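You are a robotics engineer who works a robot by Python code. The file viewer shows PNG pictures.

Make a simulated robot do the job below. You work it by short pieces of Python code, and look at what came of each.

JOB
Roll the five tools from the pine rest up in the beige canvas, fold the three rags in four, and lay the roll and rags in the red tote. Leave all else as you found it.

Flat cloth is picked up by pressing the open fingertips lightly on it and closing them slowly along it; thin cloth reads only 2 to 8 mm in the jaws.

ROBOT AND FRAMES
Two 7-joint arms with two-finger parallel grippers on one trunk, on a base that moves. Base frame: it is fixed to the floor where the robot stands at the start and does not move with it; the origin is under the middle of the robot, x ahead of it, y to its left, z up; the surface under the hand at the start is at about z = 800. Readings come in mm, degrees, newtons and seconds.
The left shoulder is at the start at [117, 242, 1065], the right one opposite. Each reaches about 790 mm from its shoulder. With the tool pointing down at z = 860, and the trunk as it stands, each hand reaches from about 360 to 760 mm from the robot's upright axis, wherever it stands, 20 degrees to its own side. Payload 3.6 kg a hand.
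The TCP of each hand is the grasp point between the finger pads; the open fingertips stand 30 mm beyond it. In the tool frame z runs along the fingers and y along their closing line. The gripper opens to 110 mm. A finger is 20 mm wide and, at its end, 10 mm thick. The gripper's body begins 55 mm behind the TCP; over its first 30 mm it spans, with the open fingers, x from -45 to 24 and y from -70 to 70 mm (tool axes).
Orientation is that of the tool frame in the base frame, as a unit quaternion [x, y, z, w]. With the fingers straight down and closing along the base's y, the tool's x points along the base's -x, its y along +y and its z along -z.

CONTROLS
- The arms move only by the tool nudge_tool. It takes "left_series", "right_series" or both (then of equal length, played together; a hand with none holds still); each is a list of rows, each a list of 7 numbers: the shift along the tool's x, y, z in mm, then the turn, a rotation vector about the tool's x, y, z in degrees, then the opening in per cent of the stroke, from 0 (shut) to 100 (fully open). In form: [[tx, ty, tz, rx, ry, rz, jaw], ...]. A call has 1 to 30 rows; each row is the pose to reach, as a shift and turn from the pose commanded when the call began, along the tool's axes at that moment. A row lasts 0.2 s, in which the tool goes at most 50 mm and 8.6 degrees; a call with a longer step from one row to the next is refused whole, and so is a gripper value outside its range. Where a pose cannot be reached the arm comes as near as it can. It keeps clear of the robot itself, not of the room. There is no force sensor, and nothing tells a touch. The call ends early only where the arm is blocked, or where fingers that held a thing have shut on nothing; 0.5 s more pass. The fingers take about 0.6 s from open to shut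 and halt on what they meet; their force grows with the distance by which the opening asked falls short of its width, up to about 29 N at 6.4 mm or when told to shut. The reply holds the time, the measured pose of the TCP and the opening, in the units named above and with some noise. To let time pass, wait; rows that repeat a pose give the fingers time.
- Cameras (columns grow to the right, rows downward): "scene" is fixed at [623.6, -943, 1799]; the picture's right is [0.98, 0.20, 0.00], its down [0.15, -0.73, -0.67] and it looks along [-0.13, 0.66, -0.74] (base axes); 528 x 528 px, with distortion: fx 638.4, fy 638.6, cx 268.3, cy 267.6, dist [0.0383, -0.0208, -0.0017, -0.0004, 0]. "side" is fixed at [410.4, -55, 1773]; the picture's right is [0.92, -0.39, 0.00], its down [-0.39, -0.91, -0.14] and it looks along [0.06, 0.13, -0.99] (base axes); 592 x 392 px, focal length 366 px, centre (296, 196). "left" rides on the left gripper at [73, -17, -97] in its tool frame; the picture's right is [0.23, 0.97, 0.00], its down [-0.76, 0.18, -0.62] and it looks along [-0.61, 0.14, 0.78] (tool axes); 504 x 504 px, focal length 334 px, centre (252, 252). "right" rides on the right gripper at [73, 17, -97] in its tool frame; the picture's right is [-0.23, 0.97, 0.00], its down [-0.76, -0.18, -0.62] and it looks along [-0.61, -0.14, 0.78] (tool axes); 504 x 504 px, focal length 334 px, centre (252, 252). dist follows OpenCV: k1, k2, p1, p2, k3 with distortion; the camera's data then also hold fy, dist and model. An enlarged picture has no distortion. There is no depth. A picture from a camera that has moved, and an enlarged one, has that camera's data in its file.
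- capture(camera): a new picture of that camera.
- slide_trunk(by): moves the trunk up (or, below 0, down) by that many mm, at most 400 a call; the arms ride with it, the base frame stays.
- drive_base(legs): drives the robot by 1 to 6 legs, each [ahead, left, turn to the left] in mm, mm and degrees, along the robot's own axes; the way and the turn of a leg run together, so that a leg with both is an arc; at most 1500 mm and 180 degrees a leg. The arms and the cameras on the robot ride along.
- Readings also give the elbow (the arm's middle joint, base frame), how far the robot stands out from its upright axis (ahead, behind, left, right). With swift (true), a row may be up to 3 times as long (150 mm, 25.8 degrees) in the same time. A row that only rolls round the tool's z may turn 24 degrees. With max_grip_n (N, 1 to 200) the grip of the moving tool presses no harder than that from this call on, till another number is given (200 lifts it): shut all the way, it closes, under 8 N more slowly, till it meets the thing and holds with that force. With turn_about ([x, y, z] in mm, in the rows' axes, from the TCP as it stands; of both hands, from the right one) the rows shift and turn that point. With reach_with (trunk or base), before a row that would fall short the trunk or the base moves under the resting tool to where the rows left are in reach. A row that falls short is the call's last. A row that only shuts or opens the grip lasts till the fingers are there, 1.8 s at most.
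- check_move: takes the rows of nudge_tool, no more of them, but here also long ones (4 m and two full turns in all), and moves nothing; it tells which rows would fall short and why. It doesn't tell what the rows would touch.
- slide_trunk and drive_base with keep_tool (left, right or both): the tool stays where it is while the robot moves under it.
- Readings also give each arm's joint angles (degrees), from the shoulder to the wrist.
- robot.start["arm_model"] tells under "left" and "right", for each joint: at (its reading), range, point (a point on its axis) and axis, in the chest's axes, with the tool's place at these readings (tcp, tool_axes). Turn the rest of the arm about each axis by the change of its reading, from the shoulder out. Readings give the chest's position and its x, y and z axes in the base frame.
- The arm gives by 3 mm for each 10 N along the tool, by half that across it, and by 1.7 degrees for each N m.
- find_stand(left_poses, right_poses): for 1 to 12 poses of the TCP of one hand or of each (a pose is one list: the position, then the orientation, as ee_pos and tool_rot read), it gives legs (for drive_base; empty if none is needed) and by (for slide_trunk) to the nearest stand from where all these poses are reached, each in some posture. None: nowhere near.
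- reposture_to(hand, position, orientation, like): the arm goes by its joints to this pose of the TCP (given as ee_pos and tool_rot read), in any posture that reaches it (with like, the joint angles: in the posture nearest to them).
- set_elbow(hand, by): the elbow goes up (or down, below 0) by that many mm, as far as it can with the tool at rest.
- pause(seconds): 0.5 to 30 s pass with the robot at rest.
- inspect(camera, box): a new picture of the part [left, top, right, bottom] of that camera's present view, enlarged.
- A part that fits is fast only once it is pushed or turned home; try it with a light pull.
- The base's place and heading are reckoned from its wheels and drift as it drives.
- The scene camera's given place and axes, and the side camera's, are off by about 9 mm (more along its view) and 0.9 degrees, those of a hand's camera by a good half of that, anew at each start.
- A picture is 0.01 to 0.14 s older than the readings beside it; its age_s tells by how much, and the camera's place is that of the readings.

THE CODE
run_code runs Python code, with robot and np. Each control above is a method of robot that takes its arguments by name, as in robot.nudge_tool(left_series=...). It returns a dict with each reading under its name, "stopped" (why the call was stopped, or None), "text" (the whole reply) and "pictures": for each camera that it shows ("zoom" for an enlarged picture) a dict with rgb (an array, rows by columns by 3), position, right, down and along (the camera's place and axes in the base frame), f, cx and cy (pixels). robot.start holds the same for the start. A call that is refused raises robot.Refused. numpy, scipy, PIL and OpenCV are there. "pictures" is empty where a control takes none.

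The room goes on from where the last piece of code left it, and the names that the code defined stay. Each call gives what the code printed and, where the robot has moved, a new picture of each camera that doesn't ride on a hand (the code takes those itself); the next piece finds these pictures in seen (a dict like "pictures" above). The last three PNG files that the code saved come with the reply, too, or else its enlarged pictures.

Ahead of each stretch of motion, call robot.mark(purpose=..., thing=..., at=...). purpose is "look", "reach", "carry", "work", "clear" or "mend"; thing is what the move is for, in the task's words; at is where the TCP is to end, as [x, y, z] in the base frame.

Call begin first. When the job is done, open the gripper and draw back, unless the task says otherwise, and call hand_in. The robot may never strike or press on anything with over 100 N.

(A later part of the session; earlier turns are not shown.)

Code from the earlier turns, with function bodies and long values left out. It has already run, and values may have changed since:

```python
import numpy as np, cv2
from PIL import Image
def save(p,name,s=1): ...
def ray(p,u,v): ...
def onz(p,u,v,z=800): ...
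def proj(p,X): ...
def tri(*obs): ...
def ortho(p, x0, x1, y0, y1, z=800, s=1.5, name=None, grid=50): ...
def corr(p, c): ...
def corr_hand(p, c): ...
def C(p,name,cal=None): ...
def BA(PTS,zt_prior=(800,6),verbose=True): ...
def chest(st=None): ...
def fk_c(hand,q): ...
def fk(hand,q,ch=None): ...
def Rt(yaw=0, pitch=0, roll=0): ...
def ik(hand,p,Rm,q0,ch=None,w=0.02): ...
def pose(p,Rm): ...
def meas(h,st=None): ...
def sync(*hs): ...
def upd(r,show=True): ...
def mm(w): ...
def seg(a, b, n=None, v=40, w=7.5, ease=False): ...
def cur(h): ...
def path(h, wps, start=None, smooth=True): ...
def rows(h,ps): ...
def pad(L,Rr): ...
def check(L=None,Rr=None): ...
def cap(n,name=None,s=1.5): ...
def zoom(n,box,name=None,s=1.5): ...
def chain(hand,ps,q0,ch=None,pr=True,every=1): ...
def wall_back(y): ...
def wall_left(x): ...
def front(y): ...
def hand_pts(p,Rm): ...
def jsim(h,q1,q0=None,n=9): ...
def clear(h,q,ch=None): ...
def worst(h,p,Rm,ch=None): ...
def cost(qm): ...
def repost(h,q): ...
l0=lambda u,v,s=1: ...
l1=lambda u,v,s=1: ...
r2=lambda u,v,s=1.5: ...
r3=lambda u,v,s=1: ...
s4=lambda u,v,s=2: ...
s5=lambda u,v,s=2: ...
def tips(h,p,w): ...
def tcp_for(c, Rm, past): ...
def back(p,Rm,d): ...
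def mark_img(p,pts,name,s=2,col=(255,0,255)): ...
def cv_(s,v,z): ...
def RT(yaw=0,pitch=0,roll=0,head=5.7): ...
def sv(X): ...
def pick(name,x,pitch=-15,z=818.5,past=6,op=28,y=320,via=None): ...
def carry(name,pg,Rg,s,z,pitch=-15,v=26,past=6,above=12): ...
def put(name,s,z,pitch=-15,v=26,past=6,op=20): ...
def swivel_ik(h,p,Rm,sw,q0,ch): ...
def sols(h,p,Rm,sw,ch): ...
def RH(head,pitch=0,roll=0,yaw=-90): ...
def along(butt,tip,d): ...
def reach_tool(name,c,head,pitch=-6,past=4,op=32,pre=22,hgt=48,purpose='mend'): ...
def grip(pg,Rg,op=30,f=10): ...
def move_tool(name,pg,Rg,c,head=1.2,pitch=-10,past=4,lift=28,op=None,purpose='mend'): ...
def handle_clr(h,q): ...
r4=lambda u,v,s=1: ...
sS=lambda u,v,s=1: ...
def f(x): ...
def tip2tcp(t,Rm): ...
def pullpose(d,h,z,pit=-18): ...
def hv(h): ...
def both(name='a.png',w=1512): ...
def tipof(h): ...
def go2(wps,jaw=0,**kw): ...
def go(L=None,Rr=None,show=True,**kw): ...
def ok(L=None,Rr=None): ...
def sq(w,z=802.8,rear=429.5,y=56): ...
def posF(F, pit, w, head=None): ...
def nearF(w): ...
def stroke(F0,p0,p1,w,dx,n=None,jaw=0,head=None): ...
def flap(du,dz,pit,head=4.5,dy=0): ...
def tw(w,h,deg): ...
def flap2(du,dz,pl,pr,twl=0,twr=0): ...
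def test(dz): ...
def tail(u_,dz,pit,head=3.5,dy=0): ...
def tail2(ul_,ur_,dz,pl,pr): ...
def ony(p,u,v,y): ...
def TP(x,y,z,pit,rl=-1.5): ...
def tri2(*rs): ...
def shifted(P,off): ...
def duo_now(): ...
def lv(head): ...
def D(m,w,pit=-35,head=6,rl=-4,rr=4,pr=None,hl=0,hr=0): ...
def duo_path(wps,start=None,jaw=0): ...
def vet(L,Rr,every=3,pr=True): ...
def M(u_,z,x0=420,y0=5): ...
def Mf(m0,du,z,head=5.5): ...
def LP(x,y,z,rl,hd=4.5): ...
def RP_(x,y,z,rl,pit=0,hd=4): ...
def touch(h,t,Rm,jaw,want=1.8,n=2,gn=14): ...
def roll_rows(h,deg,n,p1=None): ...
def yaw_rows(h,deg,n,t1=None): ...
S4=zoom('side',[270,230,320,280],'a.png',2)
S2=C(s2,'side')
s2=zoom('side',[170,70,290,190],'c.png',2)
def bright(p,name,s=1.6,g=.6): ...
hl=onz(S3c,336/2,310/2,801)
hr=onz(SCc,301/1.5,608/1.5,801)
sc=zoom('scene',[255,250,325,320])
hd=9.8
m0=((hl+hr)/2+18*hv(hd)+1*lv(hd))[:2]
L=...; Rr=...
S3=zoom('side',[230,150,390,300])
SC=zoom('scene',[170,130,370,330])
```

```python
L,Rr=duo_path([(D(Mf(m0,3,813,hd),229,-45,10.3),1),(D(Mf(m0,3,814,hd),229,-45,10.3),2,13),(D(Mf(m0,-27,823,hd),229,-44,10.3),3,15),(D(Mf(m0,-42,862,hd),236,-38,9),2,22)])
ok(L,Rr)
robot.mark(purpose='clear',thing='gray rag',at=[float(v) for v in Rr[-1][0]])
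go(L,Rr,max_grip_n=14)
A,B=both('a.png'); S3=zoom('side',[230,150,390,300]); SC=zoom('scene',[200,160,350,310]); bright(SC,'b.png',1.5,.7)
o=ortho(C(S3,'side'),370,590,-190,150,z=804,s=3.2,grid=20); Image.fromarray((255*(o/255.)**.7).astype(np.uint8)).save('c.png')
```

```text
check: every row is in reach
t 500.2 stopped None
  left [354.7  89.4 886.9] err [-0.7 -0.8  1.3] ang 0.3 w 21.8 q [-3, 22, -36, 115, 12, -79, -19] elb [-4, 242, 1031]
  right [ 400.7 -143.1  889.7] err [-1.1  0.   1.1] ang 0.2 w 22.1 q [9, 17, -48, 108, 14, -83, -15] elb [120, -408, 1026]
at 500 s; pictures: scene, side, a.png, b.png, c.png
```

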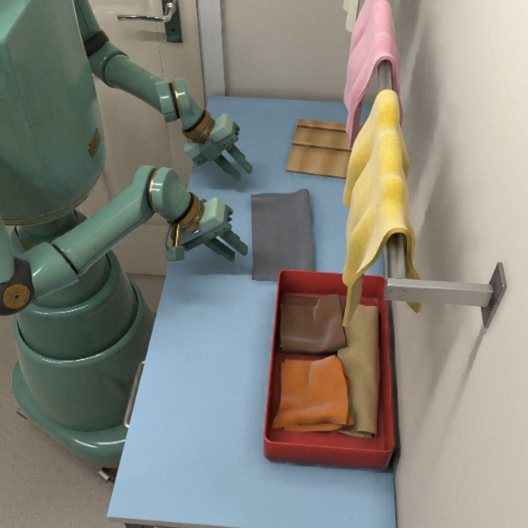

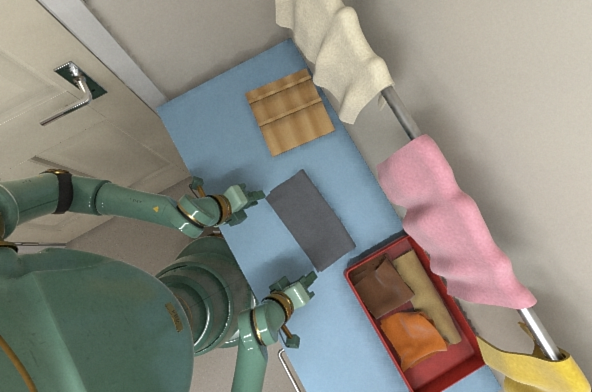

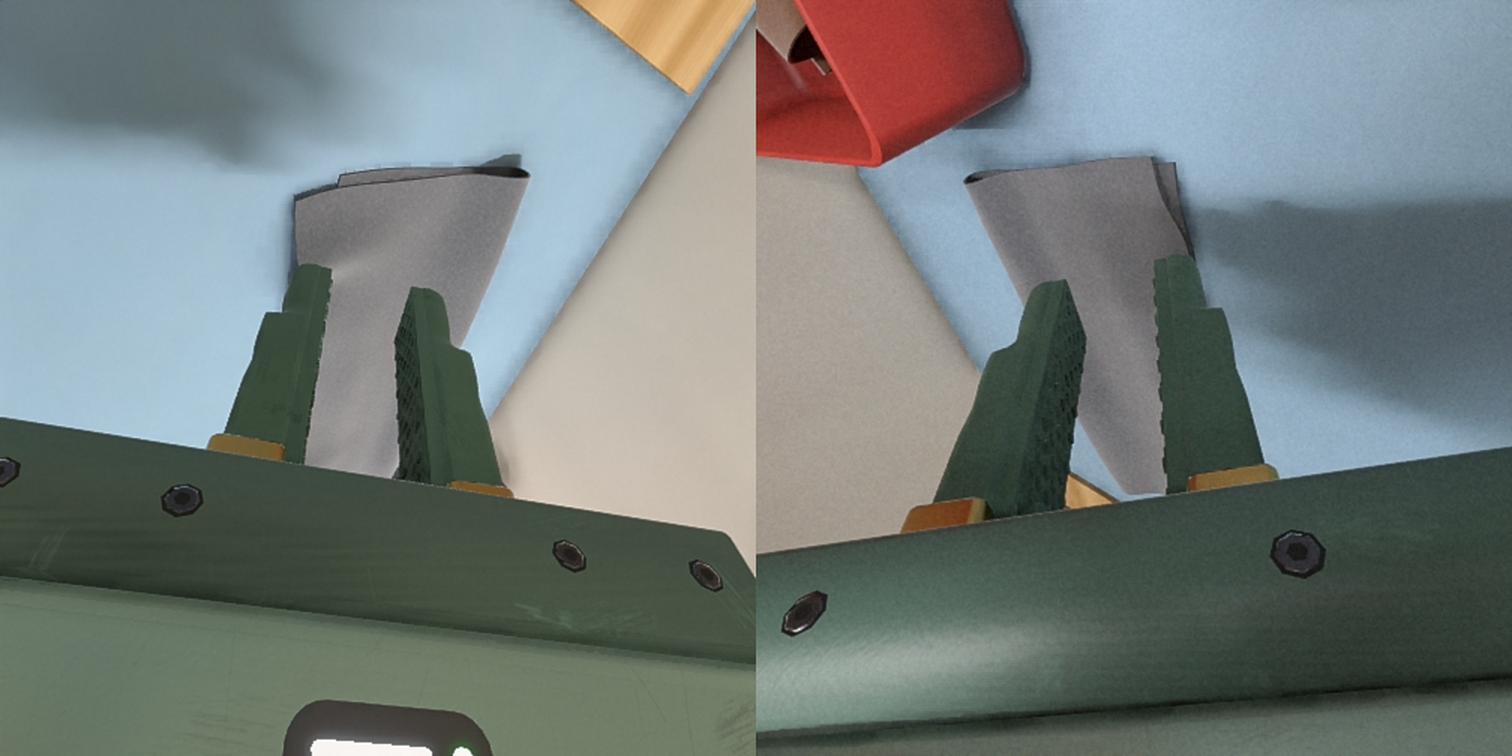

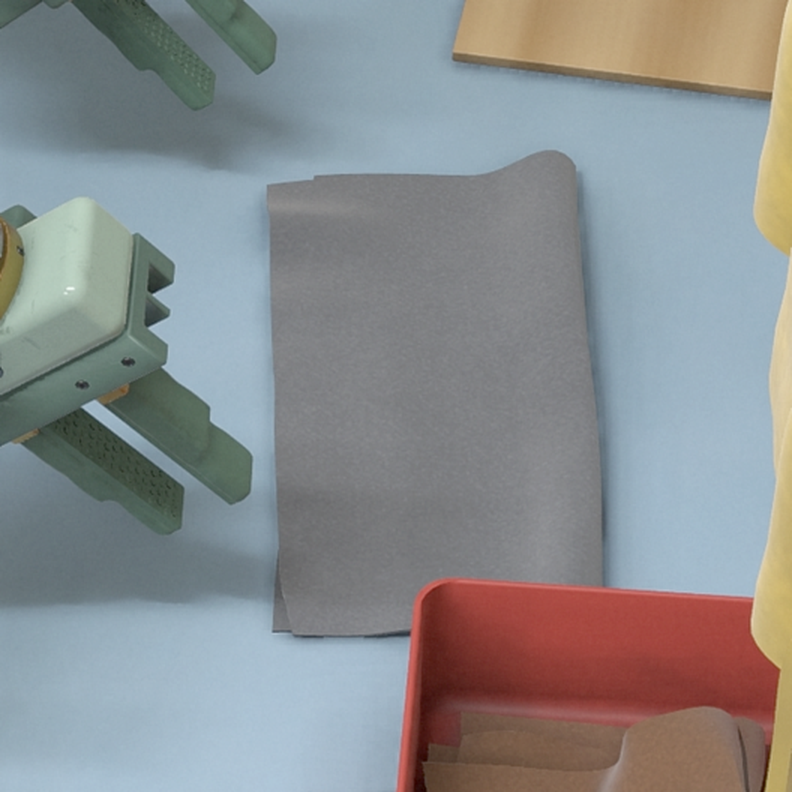

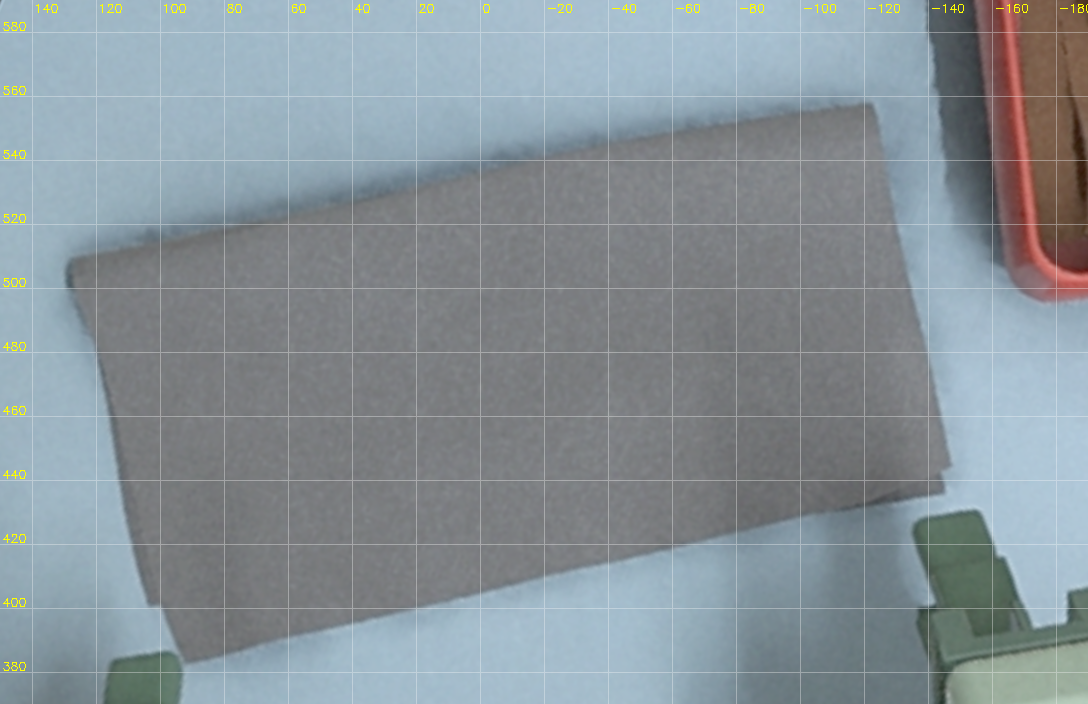

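```python
Rr=path('right',[(tip2tcp([455,-122,892],RH(9,-18,4,45)),RH(9,-18,4,45),36,6),(*RP_(499,-106,862,1,0,10),48,7)])
vet(None,Rr,every=4)
robot.mark(purpose='reach',thing='gray rag',at=[499,-111,832])
go(None,Rr,max_grip_n=16)
b=cap('right');bright(b,'a.png',1.5,.7);B=C(b,'right')
o=ortho(B,430,590,-190,-50,z=806,s=5,grid=10); Image.fromarray((255*(o/255.)**.7).astype(np.uint8)).save('b.png')
o=ortho(B,430,590,-190,-50,z=870,s=5,grid=10); Image.fromarray((255*(o/255.)**.7).astype(np.uint8)).save('c.png')
```

```text
[409, -140, 894] e0.0 [9, 13, -44, 106, 18, -88, -11] elb [121, -387, 1022] wr [303, -164, 1050]
[439, -128, 915] e0.0 [12, -4, -26, 99, 29, -107, 5] elb [134, -297, 1025] wr [372, -148, 1092]
[469, -117, 908] e0.0 [21, -16, -14, 83, 26, -115, 25] elb [171, -236, 1052] wr [435, -126, 1095]
[499, -107, 892] e0.0 [35, -21, -3, 58, 22, -113, 46] elb [229, -211, 1096] wr [500, -110, 1082]
right max|q6| 115 max q4 106
check: every row is in reach
t 503.3 stopped None
  left [354.8  89.4 886.7] err [-0.6 -0.8  1.1] ang 0.4 w 21.8 q [-3, 22, -36, 115, 12, -79, -19] elb [-4, 242, 1031]
  right [ 498.  -106.2  893.3] err [-1.1  0.3  1.3] ang 0.4 w 48.0 q [36, -15, -14, 59, 35, -116, 54] elb [239, -235, 1091]
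at 503 s; pictures: scene, side, a.png, b.png, c.png
```

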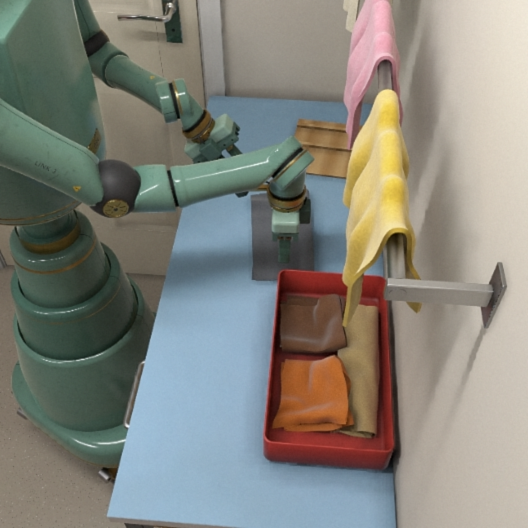

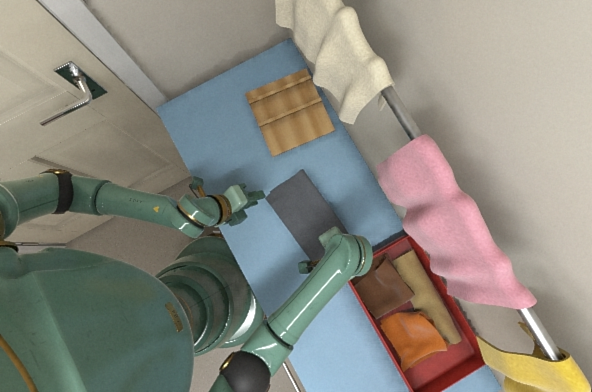

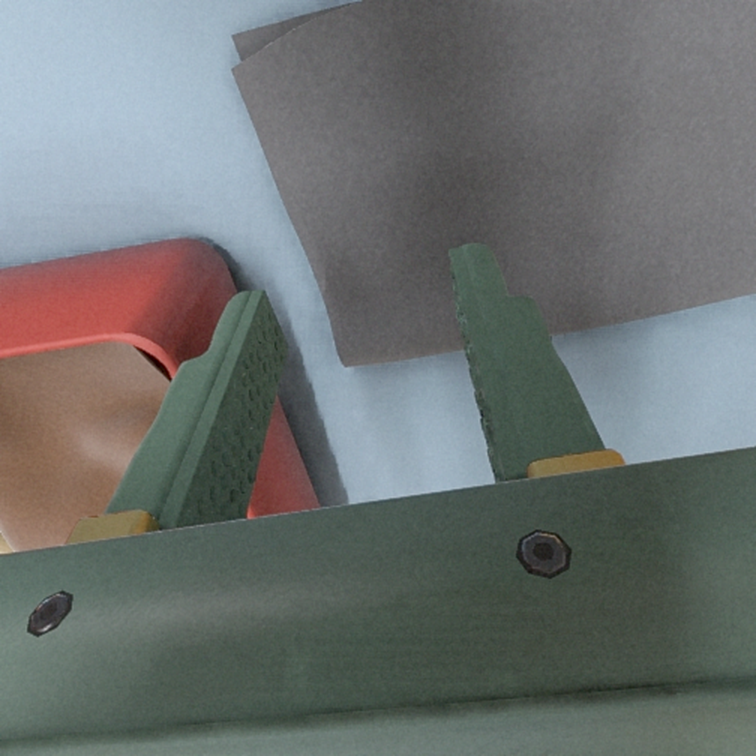

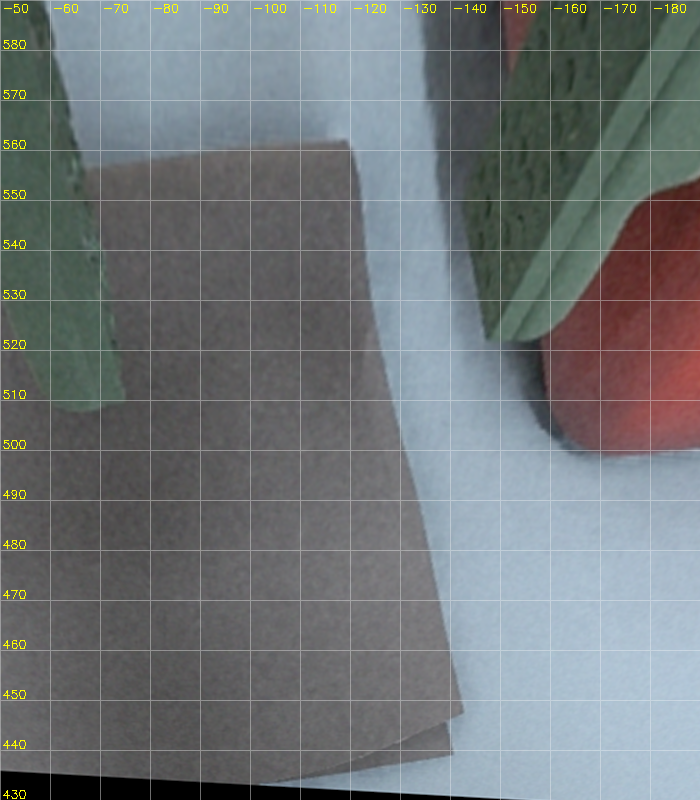

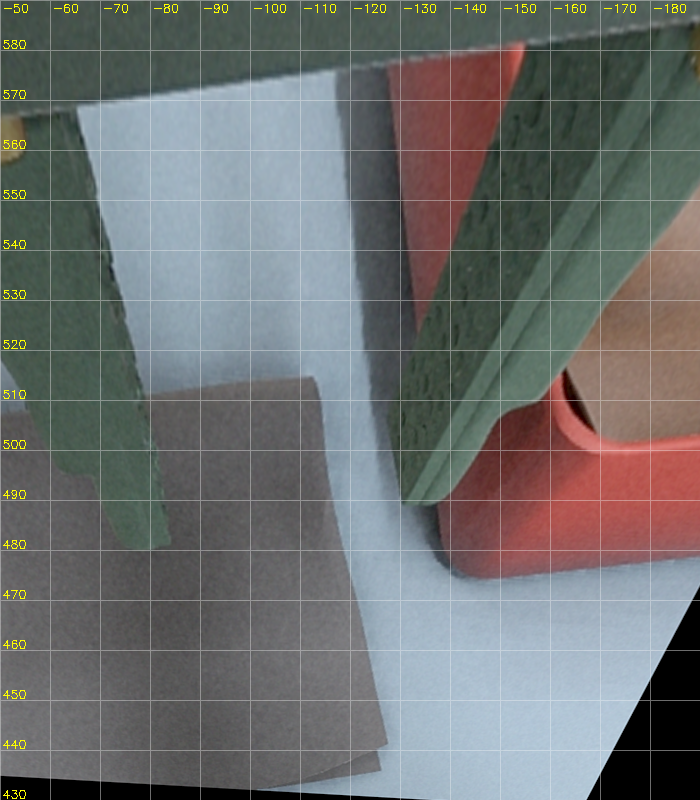

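```python
RF=RH(10,0,2.3,0); RF2=RH(10,0,4,0)
tF=np.array([497,-111.3,800.3])
Rr=path('right',[(tip2tcp(tF+[0,0,10],RF),RF,48,3),(tip2tcp(tF,RF),RF,48,2),(tip2tcp(tF+15*lv(10),RF2),RF2,18,7)],smooth=False)
go(None,Rr,max_grip_n=16)
b=cap('right');bright(b,'a.png',1.5,.7); s=zoom('scene',[245,225,325,295]);bright(s,'b.png',1.5,.7)
```

```text
t 506.0 stopped None
  left [354.6  89.1 886.9] err [-0.8 -1.1  1.3] ang 0.3 w 21.8 q [-3, 22, -36, 115, 12, -79, -19] elb [-4, 242, 1031]
  right [494.1 -98.9 832.1] err [-0.7 -0.3  1.9] ang 0.3 w 17.0 q [38, -13, -18, 44, 32, -96, 46] elb [249, -242, 1096]
at 506 s; pictures: scene, side, a.png, b.png
```

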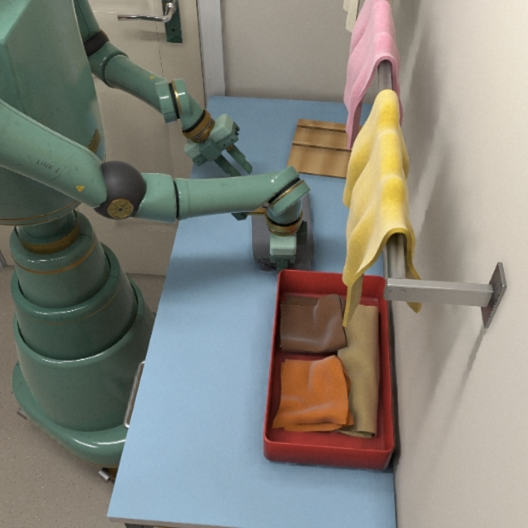

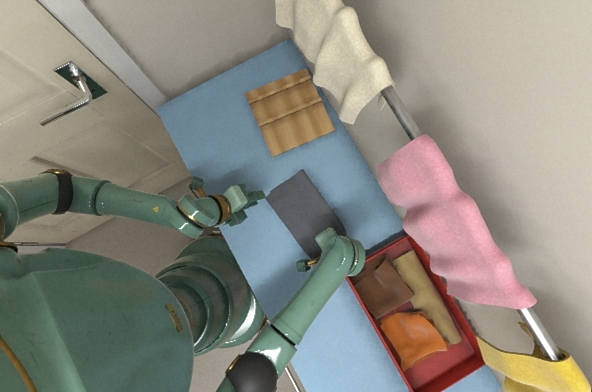

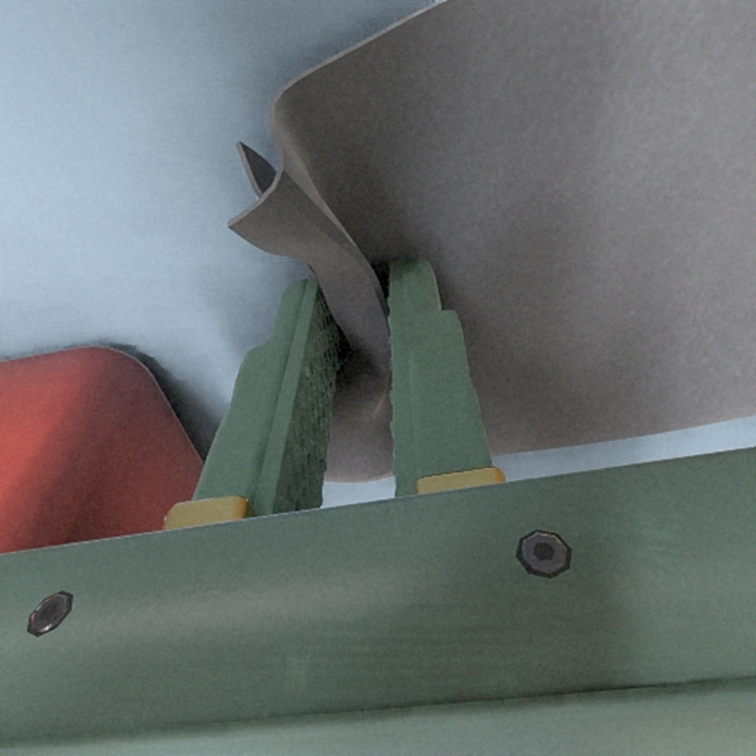

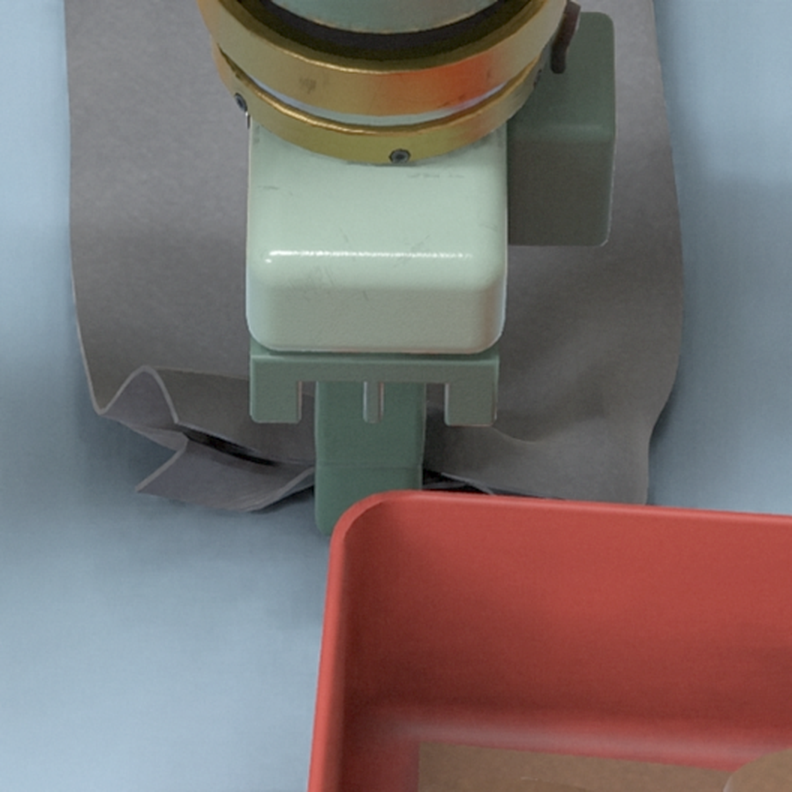

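```python
Rr=path('right',[(tip2tcp(tF+21.5*lv(10),RF2),RF2,0,5),(None,None,0,2)],smooth=False)
go(None,Rr,max_grip_n=16)
b0=cap('right')
Rr=path('right',[(tip2tcp(tF+25*lv(10)+[0,0,36],RF2),RF2,0,3)],smooth=False)
robot.mark(purpose='carry',thing='gray rag',at=[492,-89,866])
go(None,Rr,max_grip_n=16)
b=cap('right')
Image.fromarray((255*(np.hstack([b0['rgb'],b['rgb']])/255.)**.7).astype(np.uint8)).resize((1512,756),Image.LANCZOS).save('a.png')
s=zoom('scene',[240,205,325,290]);bright(s,'b.png',1.5,.7)
s2=zoom('side',[335,230,485,392]); o=ortho(C(s2,'side'),480,740,-520,-140,z=822,s=2.8,grid=20,name='c.png')
```

```text
t 507.5 stopped None
  left [354.6  89.2 886.9] err [-0.8 -1.   1.3] ang 0.3 w 21.8 q [-3, 22, -36, 115, 12, -79, -19] elb [-4, 242, 1031]
  right [492.4 -92.1 832.1] err [-1.2  0.1  1.9] ang 0.1 w 11.5 q [38, -14, -18, 43, 32, -95, 46] elb [249, -238, 1097]
t 508.6 stopped None
  left [354.7  89.4 886.8] err [-0.7 -0.8  1.2] ang 0.4 w 21.8 q [-3, 22, -36, 115, 12, -79, -19] elb [-4, 242, 1031]
  right [491.8 -88.1 867.1] err [-1.2  0.6  0.9] ang 0.2 w 11.5 q [36, -15, -15, 53, 34, -106, 50] elb [239, -234, 1092]
at 509 s; pictures: scene, side, a.png, b.png, c.png
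```

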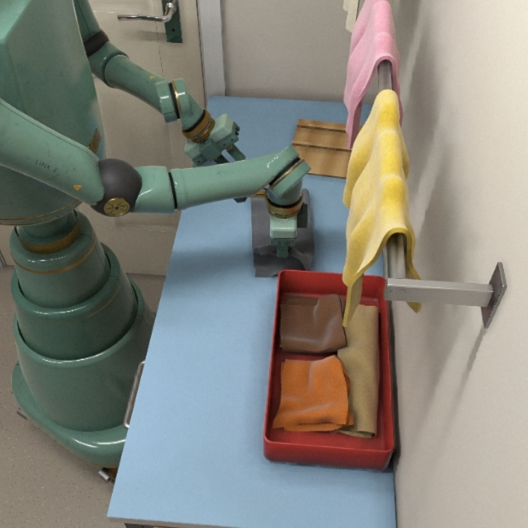

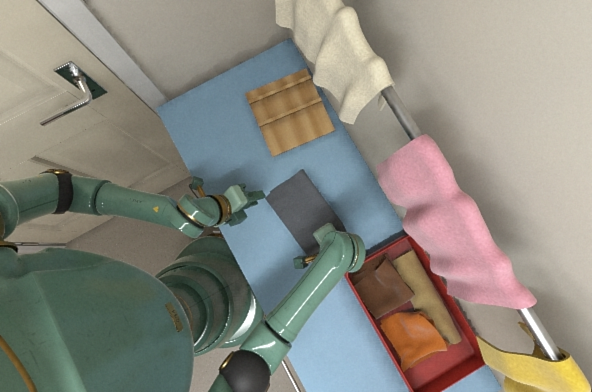

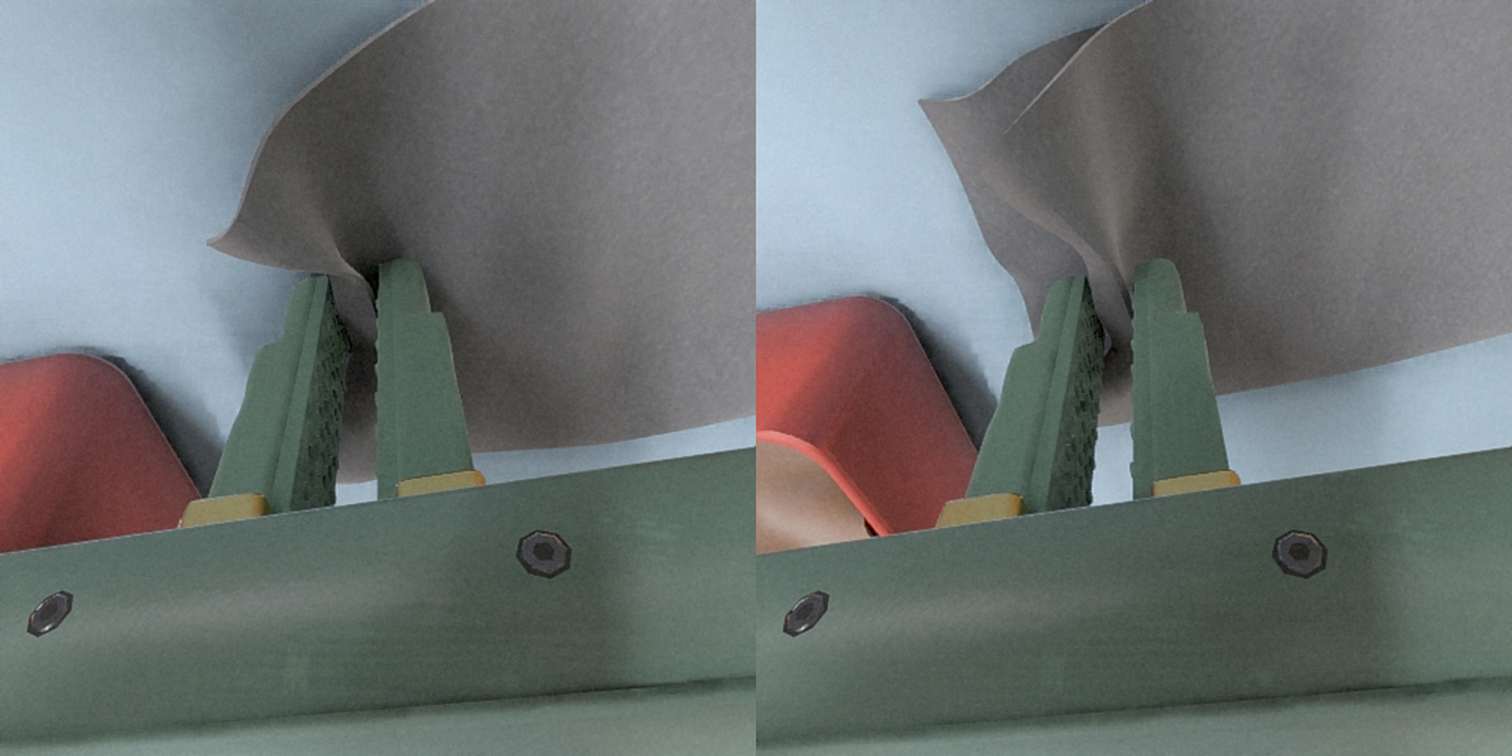

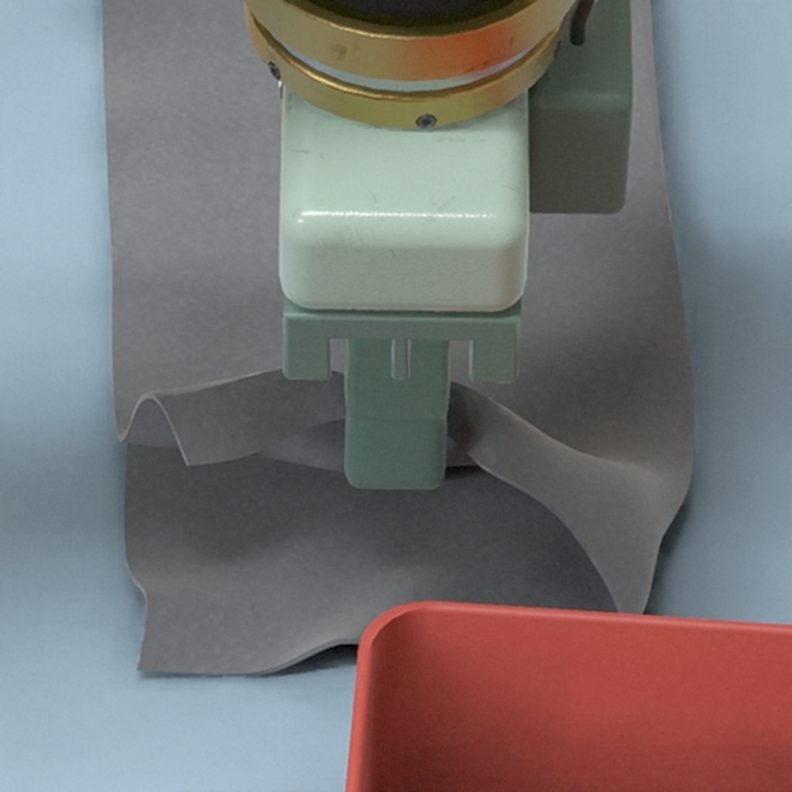

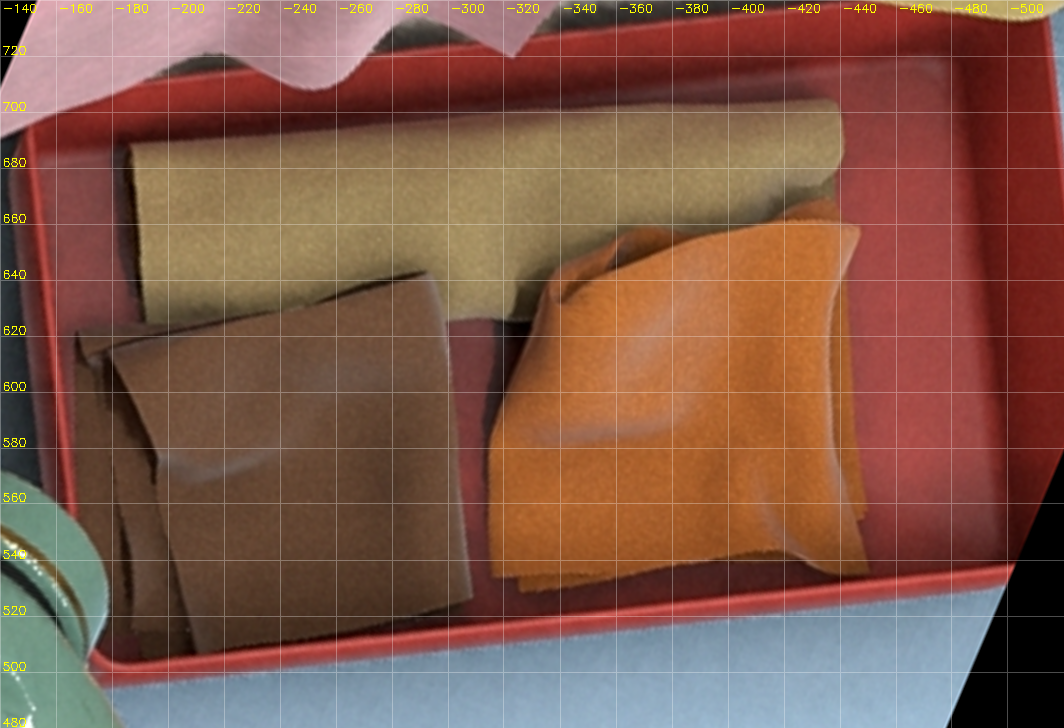

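```python
robot.mark(purpose='mend',thing='gray rag',at=[496,-108,850])
Rr=path('right',[(*RP_(494,-94,808,3,0,10),0,3),(*RP_(496,-109,808,2,0,10),44,3),(*RP_(496,-107,826,2,0,10),52,2)],smooth=False)
go(None,Rr,max_grip_n=16)
b=cap('right');bright(b,'a.png',1.5,.7);B=C(b,'right')
o=ortho(B,430,590,-190,-50,z=806,s=5,grid=10); Image.fromarray((255*(o/255.)**.7).astype(np.uint8)).save('c.png')
s=zoom('scene',[240,205,325,290]);bright(s,'b.png',1.5,.7)
```

```text
t 510.7 stopped None
  left [354.8  89.4 886.7] err [-0.6 -0.8  1.1] ang 0.4 w 21.8 q [-3, 22, -36, 115, 12, -79, -19] elb [-4, 242, 1031]
  right [ 495.4 -108.5  857.1] err [-0.8 -0.5  1.1] ang 0.3 w 51.8 q [36, -14, -15, 53, 33, -106, 49] elb [240, -242, 1088]
at 511 s; pictures: scene, side, a.png, c.png, b.png
```

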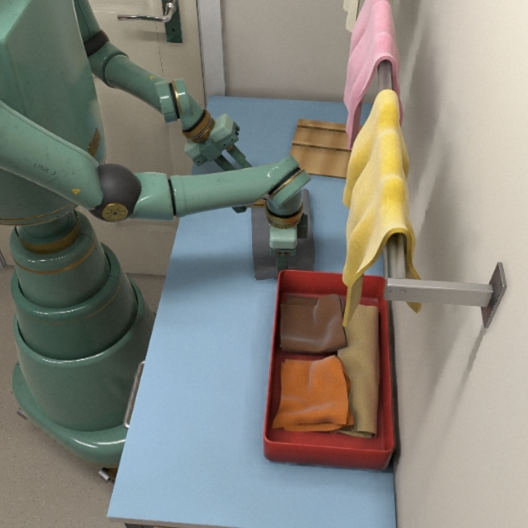

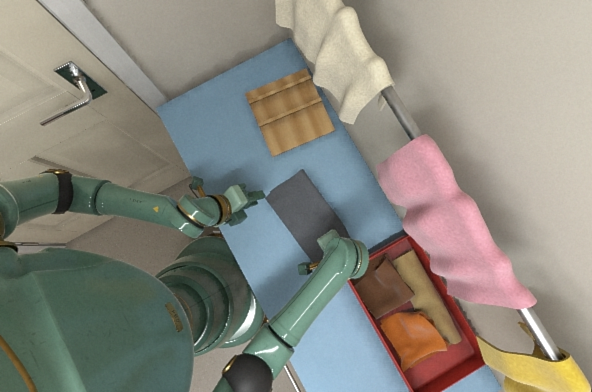

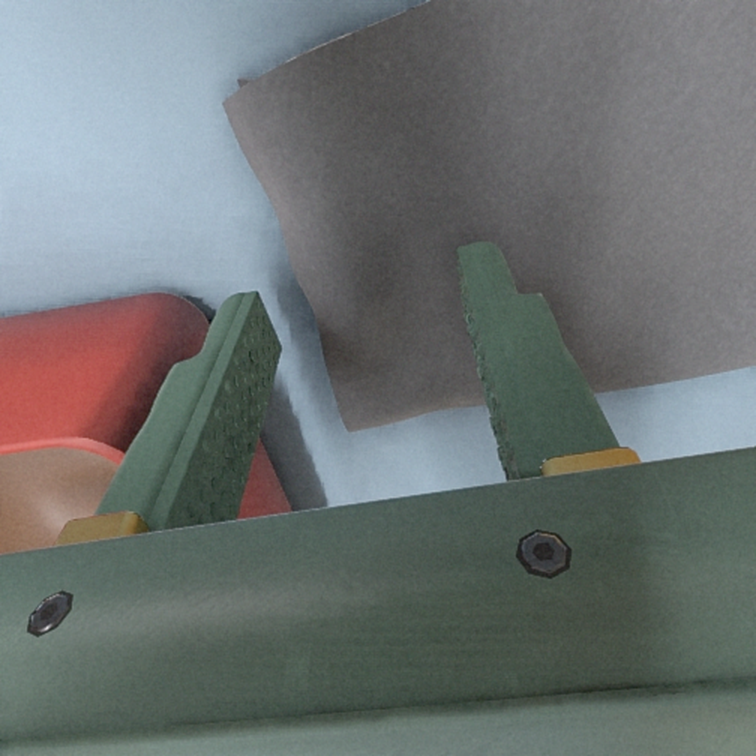

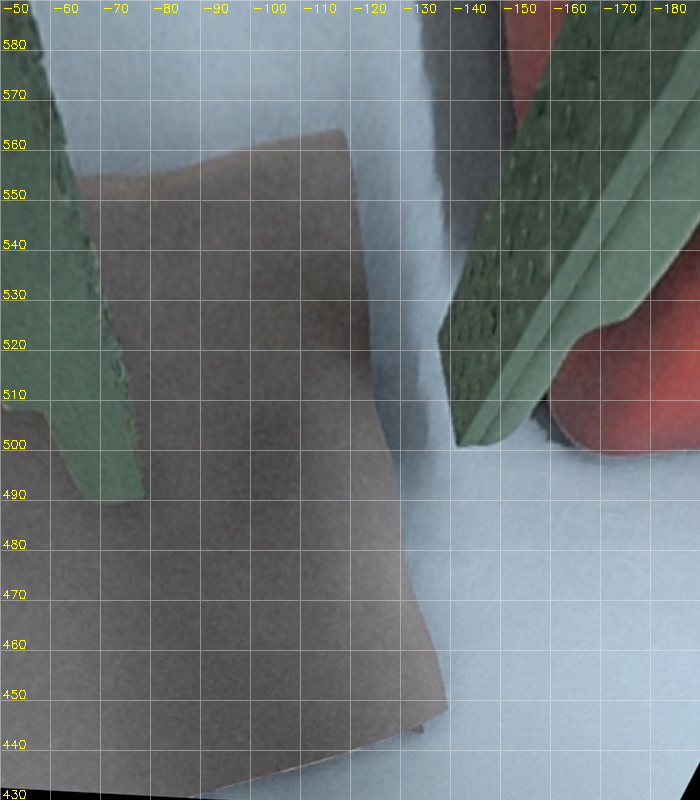

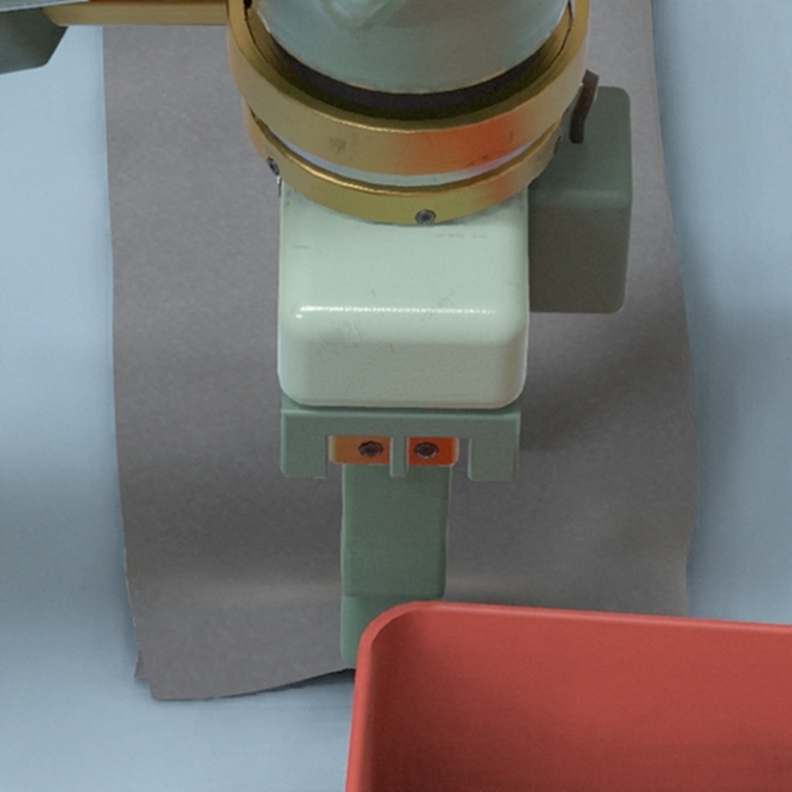

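```python
RF=RH(10,0,2.2,0); RF2=RH(10,0,4,0)
tF=np.array([496,-105,800.3])
Rr=path('right',[(tip2tcp(tF+[0,0,9],RF),RF,56,1),(tip2tcp(tF,RF),RF,56,2),(tip2tcp(tF+19*lv(10),RF2),RF2,18,8),(tip2tcp(tF+25.5*lv(10),RF2),RF2,0,5),(None,None,0,2)],smooth=False)
go(None,Rr,max_grip_n=26)
b=cap('right');bright(b,'a.png',1.5,.7); s=zoom('scene',[245,220,325,295]);bright(s,'b.png',1.5,.7)
```

```text
t 514.3 stopped None
  left [354.5  89.2 886.9] err [-0.9 -1.   1.3] ang 0.3 w 21.8 q [-3, 22, -36, 115, 12, -79, -19] elb [-4, 242, 1031]
  right [491.6 -82.7 832. ] err [-0.3 -0.8  1.8] ang 0.3 w 3.8 q [39, -15, -18, 41, 31, -94, 46] elb [251, -231, 1103]
at 514 s; pictures: scene, side, a.png, b.png
```

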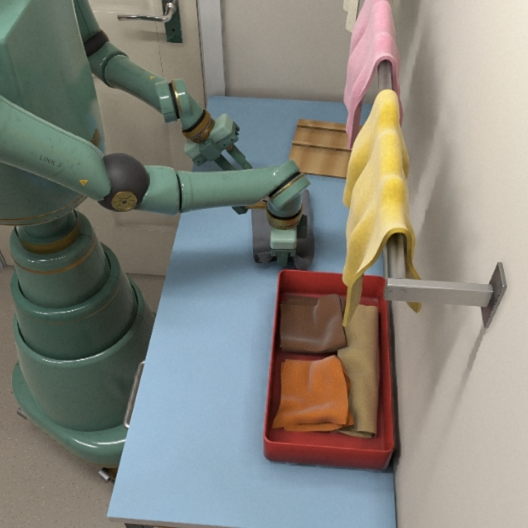

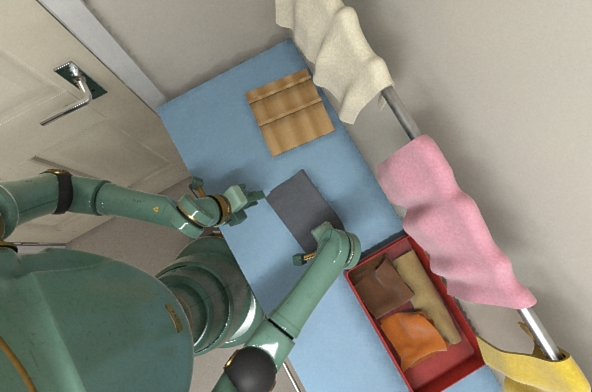

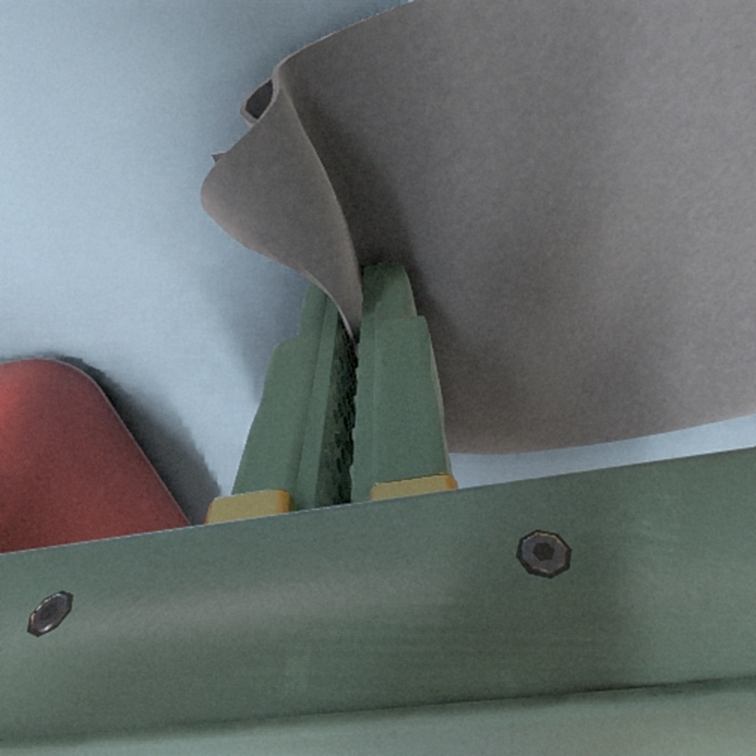

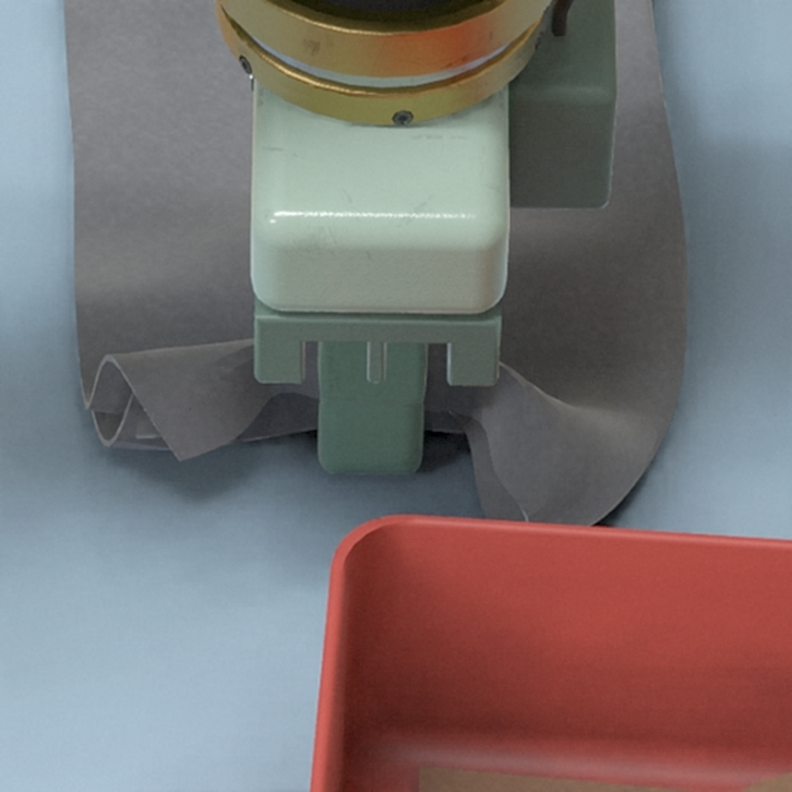

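```python
Rr=path('right',[(tip2tcp(tF+32*lv(10)+[0,0,48],RF2),RF2,0,3)],smooth=False)
robot.mark(purpose='carry',thing='gray rag',at=[575,-440,1080])
go(None,Rr,max_grip_n=20)
b=cap('right');bright(b,'a.png',1.5,.7); s=zoom('scene',[240,200,325,285]);bright(s,'b.png',1.5,.7)
```

```text
t 515.4 stopped None
  left [354.7  89.4 886.8] err [-0.7 -0.8  1.2] ang 0.4 w 21.8 q [-3, 22, -36, 115, 12, -79, -19] elb [-4, 242, 1031]
  right [490.  -75.7 879. ] err [-0.8 -0.2  0.8] ang 0.3 w 4.2 q [37, -14, -20, 54, 38, -109, 55] elb [244, -234, 1095]
at 515 s; pictures: scene, side, a.png, b.png
```

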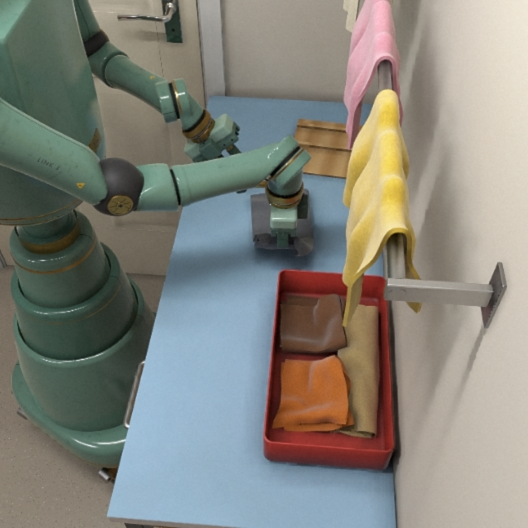

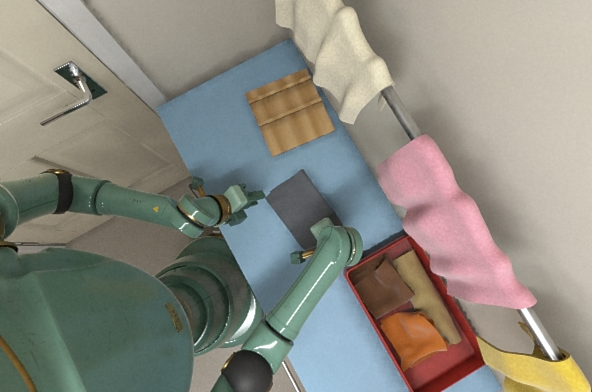

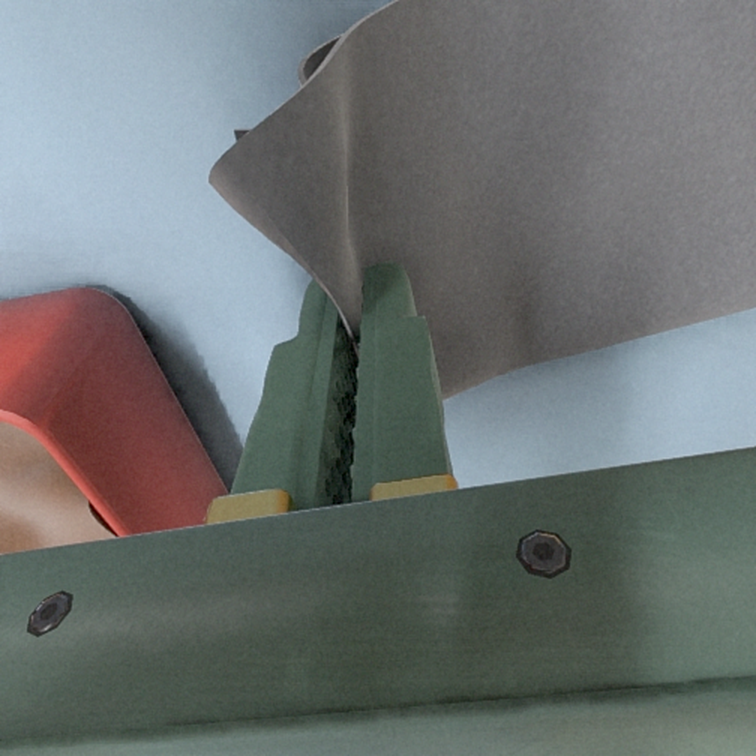

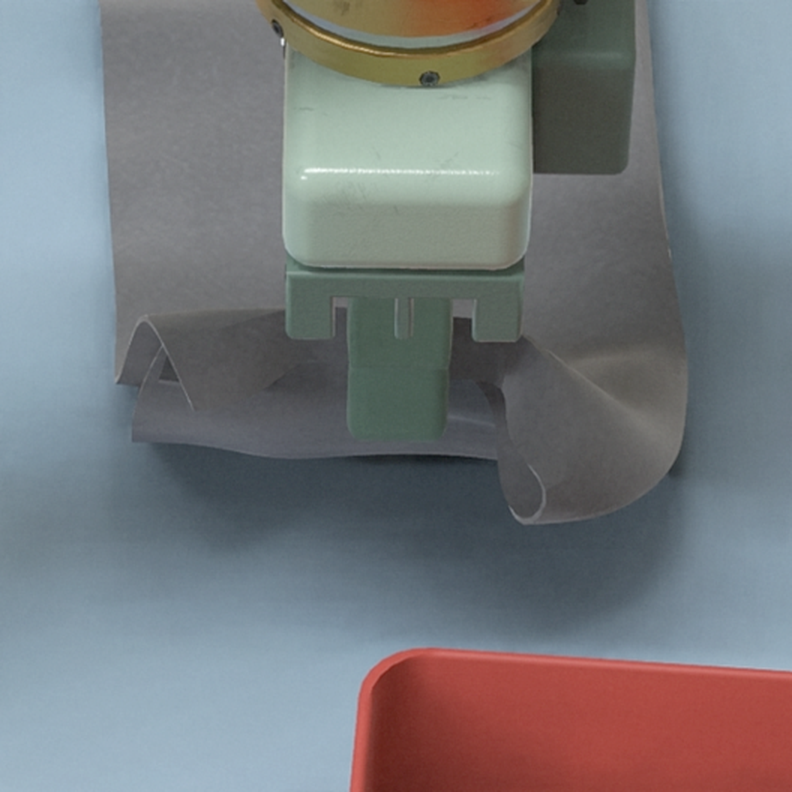

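```python
Rr=path('right',[(*RP_(485,-55,910,3,-2,9),0,2),(*RP_(488,-48,1005,2,-10,7),0,3),(*RP_(508,-70,1085,1,-21,6),0,3),(*RP_(545,-150,1104,0,-24,6),0,3),(*RP_(566,-290,1104,0,-21,6),0,5),(*RP_(574,-390,1094,0,-14,5),0,4),(*RP_(577,-428,1074,0,-8,4),0,3)])
vet(None,Rr,every=4)
go(None,Rr,max_grip_n=20)
robot.pause(seconds=1.0)
b=cap('right');bright(b,'a.png',1.5,.7); s=zoom('scene',[230,270,430,480]);bright(s,'b.png',1.6,.7); s2=zoom('side',[350,270,500,392]);bright(s2,'c.png',1.6,.7)
```

```text
[488, -66, 909] e0.0 [36, -17, -18, 60, 39, -116, 60] elb [237, -224, 1094] wr [486, -78, 1099]
[484, -52, 1033] e0.0 [36, -21, -20, 82, 48, -143, 80] elb [229, -202, 1101] wr [452, -62, 1221]
[509, -98, 1119] e0.0 [39, -20, -18, 96, 51, -154, 82] elb [244, -210, 1107] wr [439, -108, 1295]
[542, -207, 1132] e0.0 [41, -12, -4, 101, 59, -160, 73] elb [265, -251, 1105] wr [469, -215, 1307]
[558, -316, 1130] e0.0 [46, -13, 17, 99, 52, -162, 51] elb [285, -257, 1122] wr [496, -322, 1309]
[569, -403, 1117] e0.0 [53, -7, 29, 88, 46, -162, 40] elb [314, -292, 1146] wr [529, -406, 1303]
[573, -428, 1104] e0.0 [54, -3, 30, 81, 47, -161, 40] elb [321, -315, 1151] wr [547, -430, 1292]
right max|q6| 162 max q4 102
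check: every row is in reach
t 520.3 stopped None
  left [354.8  89.1 886.8] err [-0.6 -1.1  1.2] ang 0.3 w 21.8 q [-3, 22, -36, 115, 12, -79, -19] elb [-4, 242, 1031]
  right [ 572.1 -428.2 1104.6] err [-0.7  0.1  0.9] ang 0.2 w 4.2 q [51, 37, -22, 82, 100, -142, 70] elb [289, -498, 1177]
at 522 s; pictures: scene, side, a.png, b.png, c.png
```

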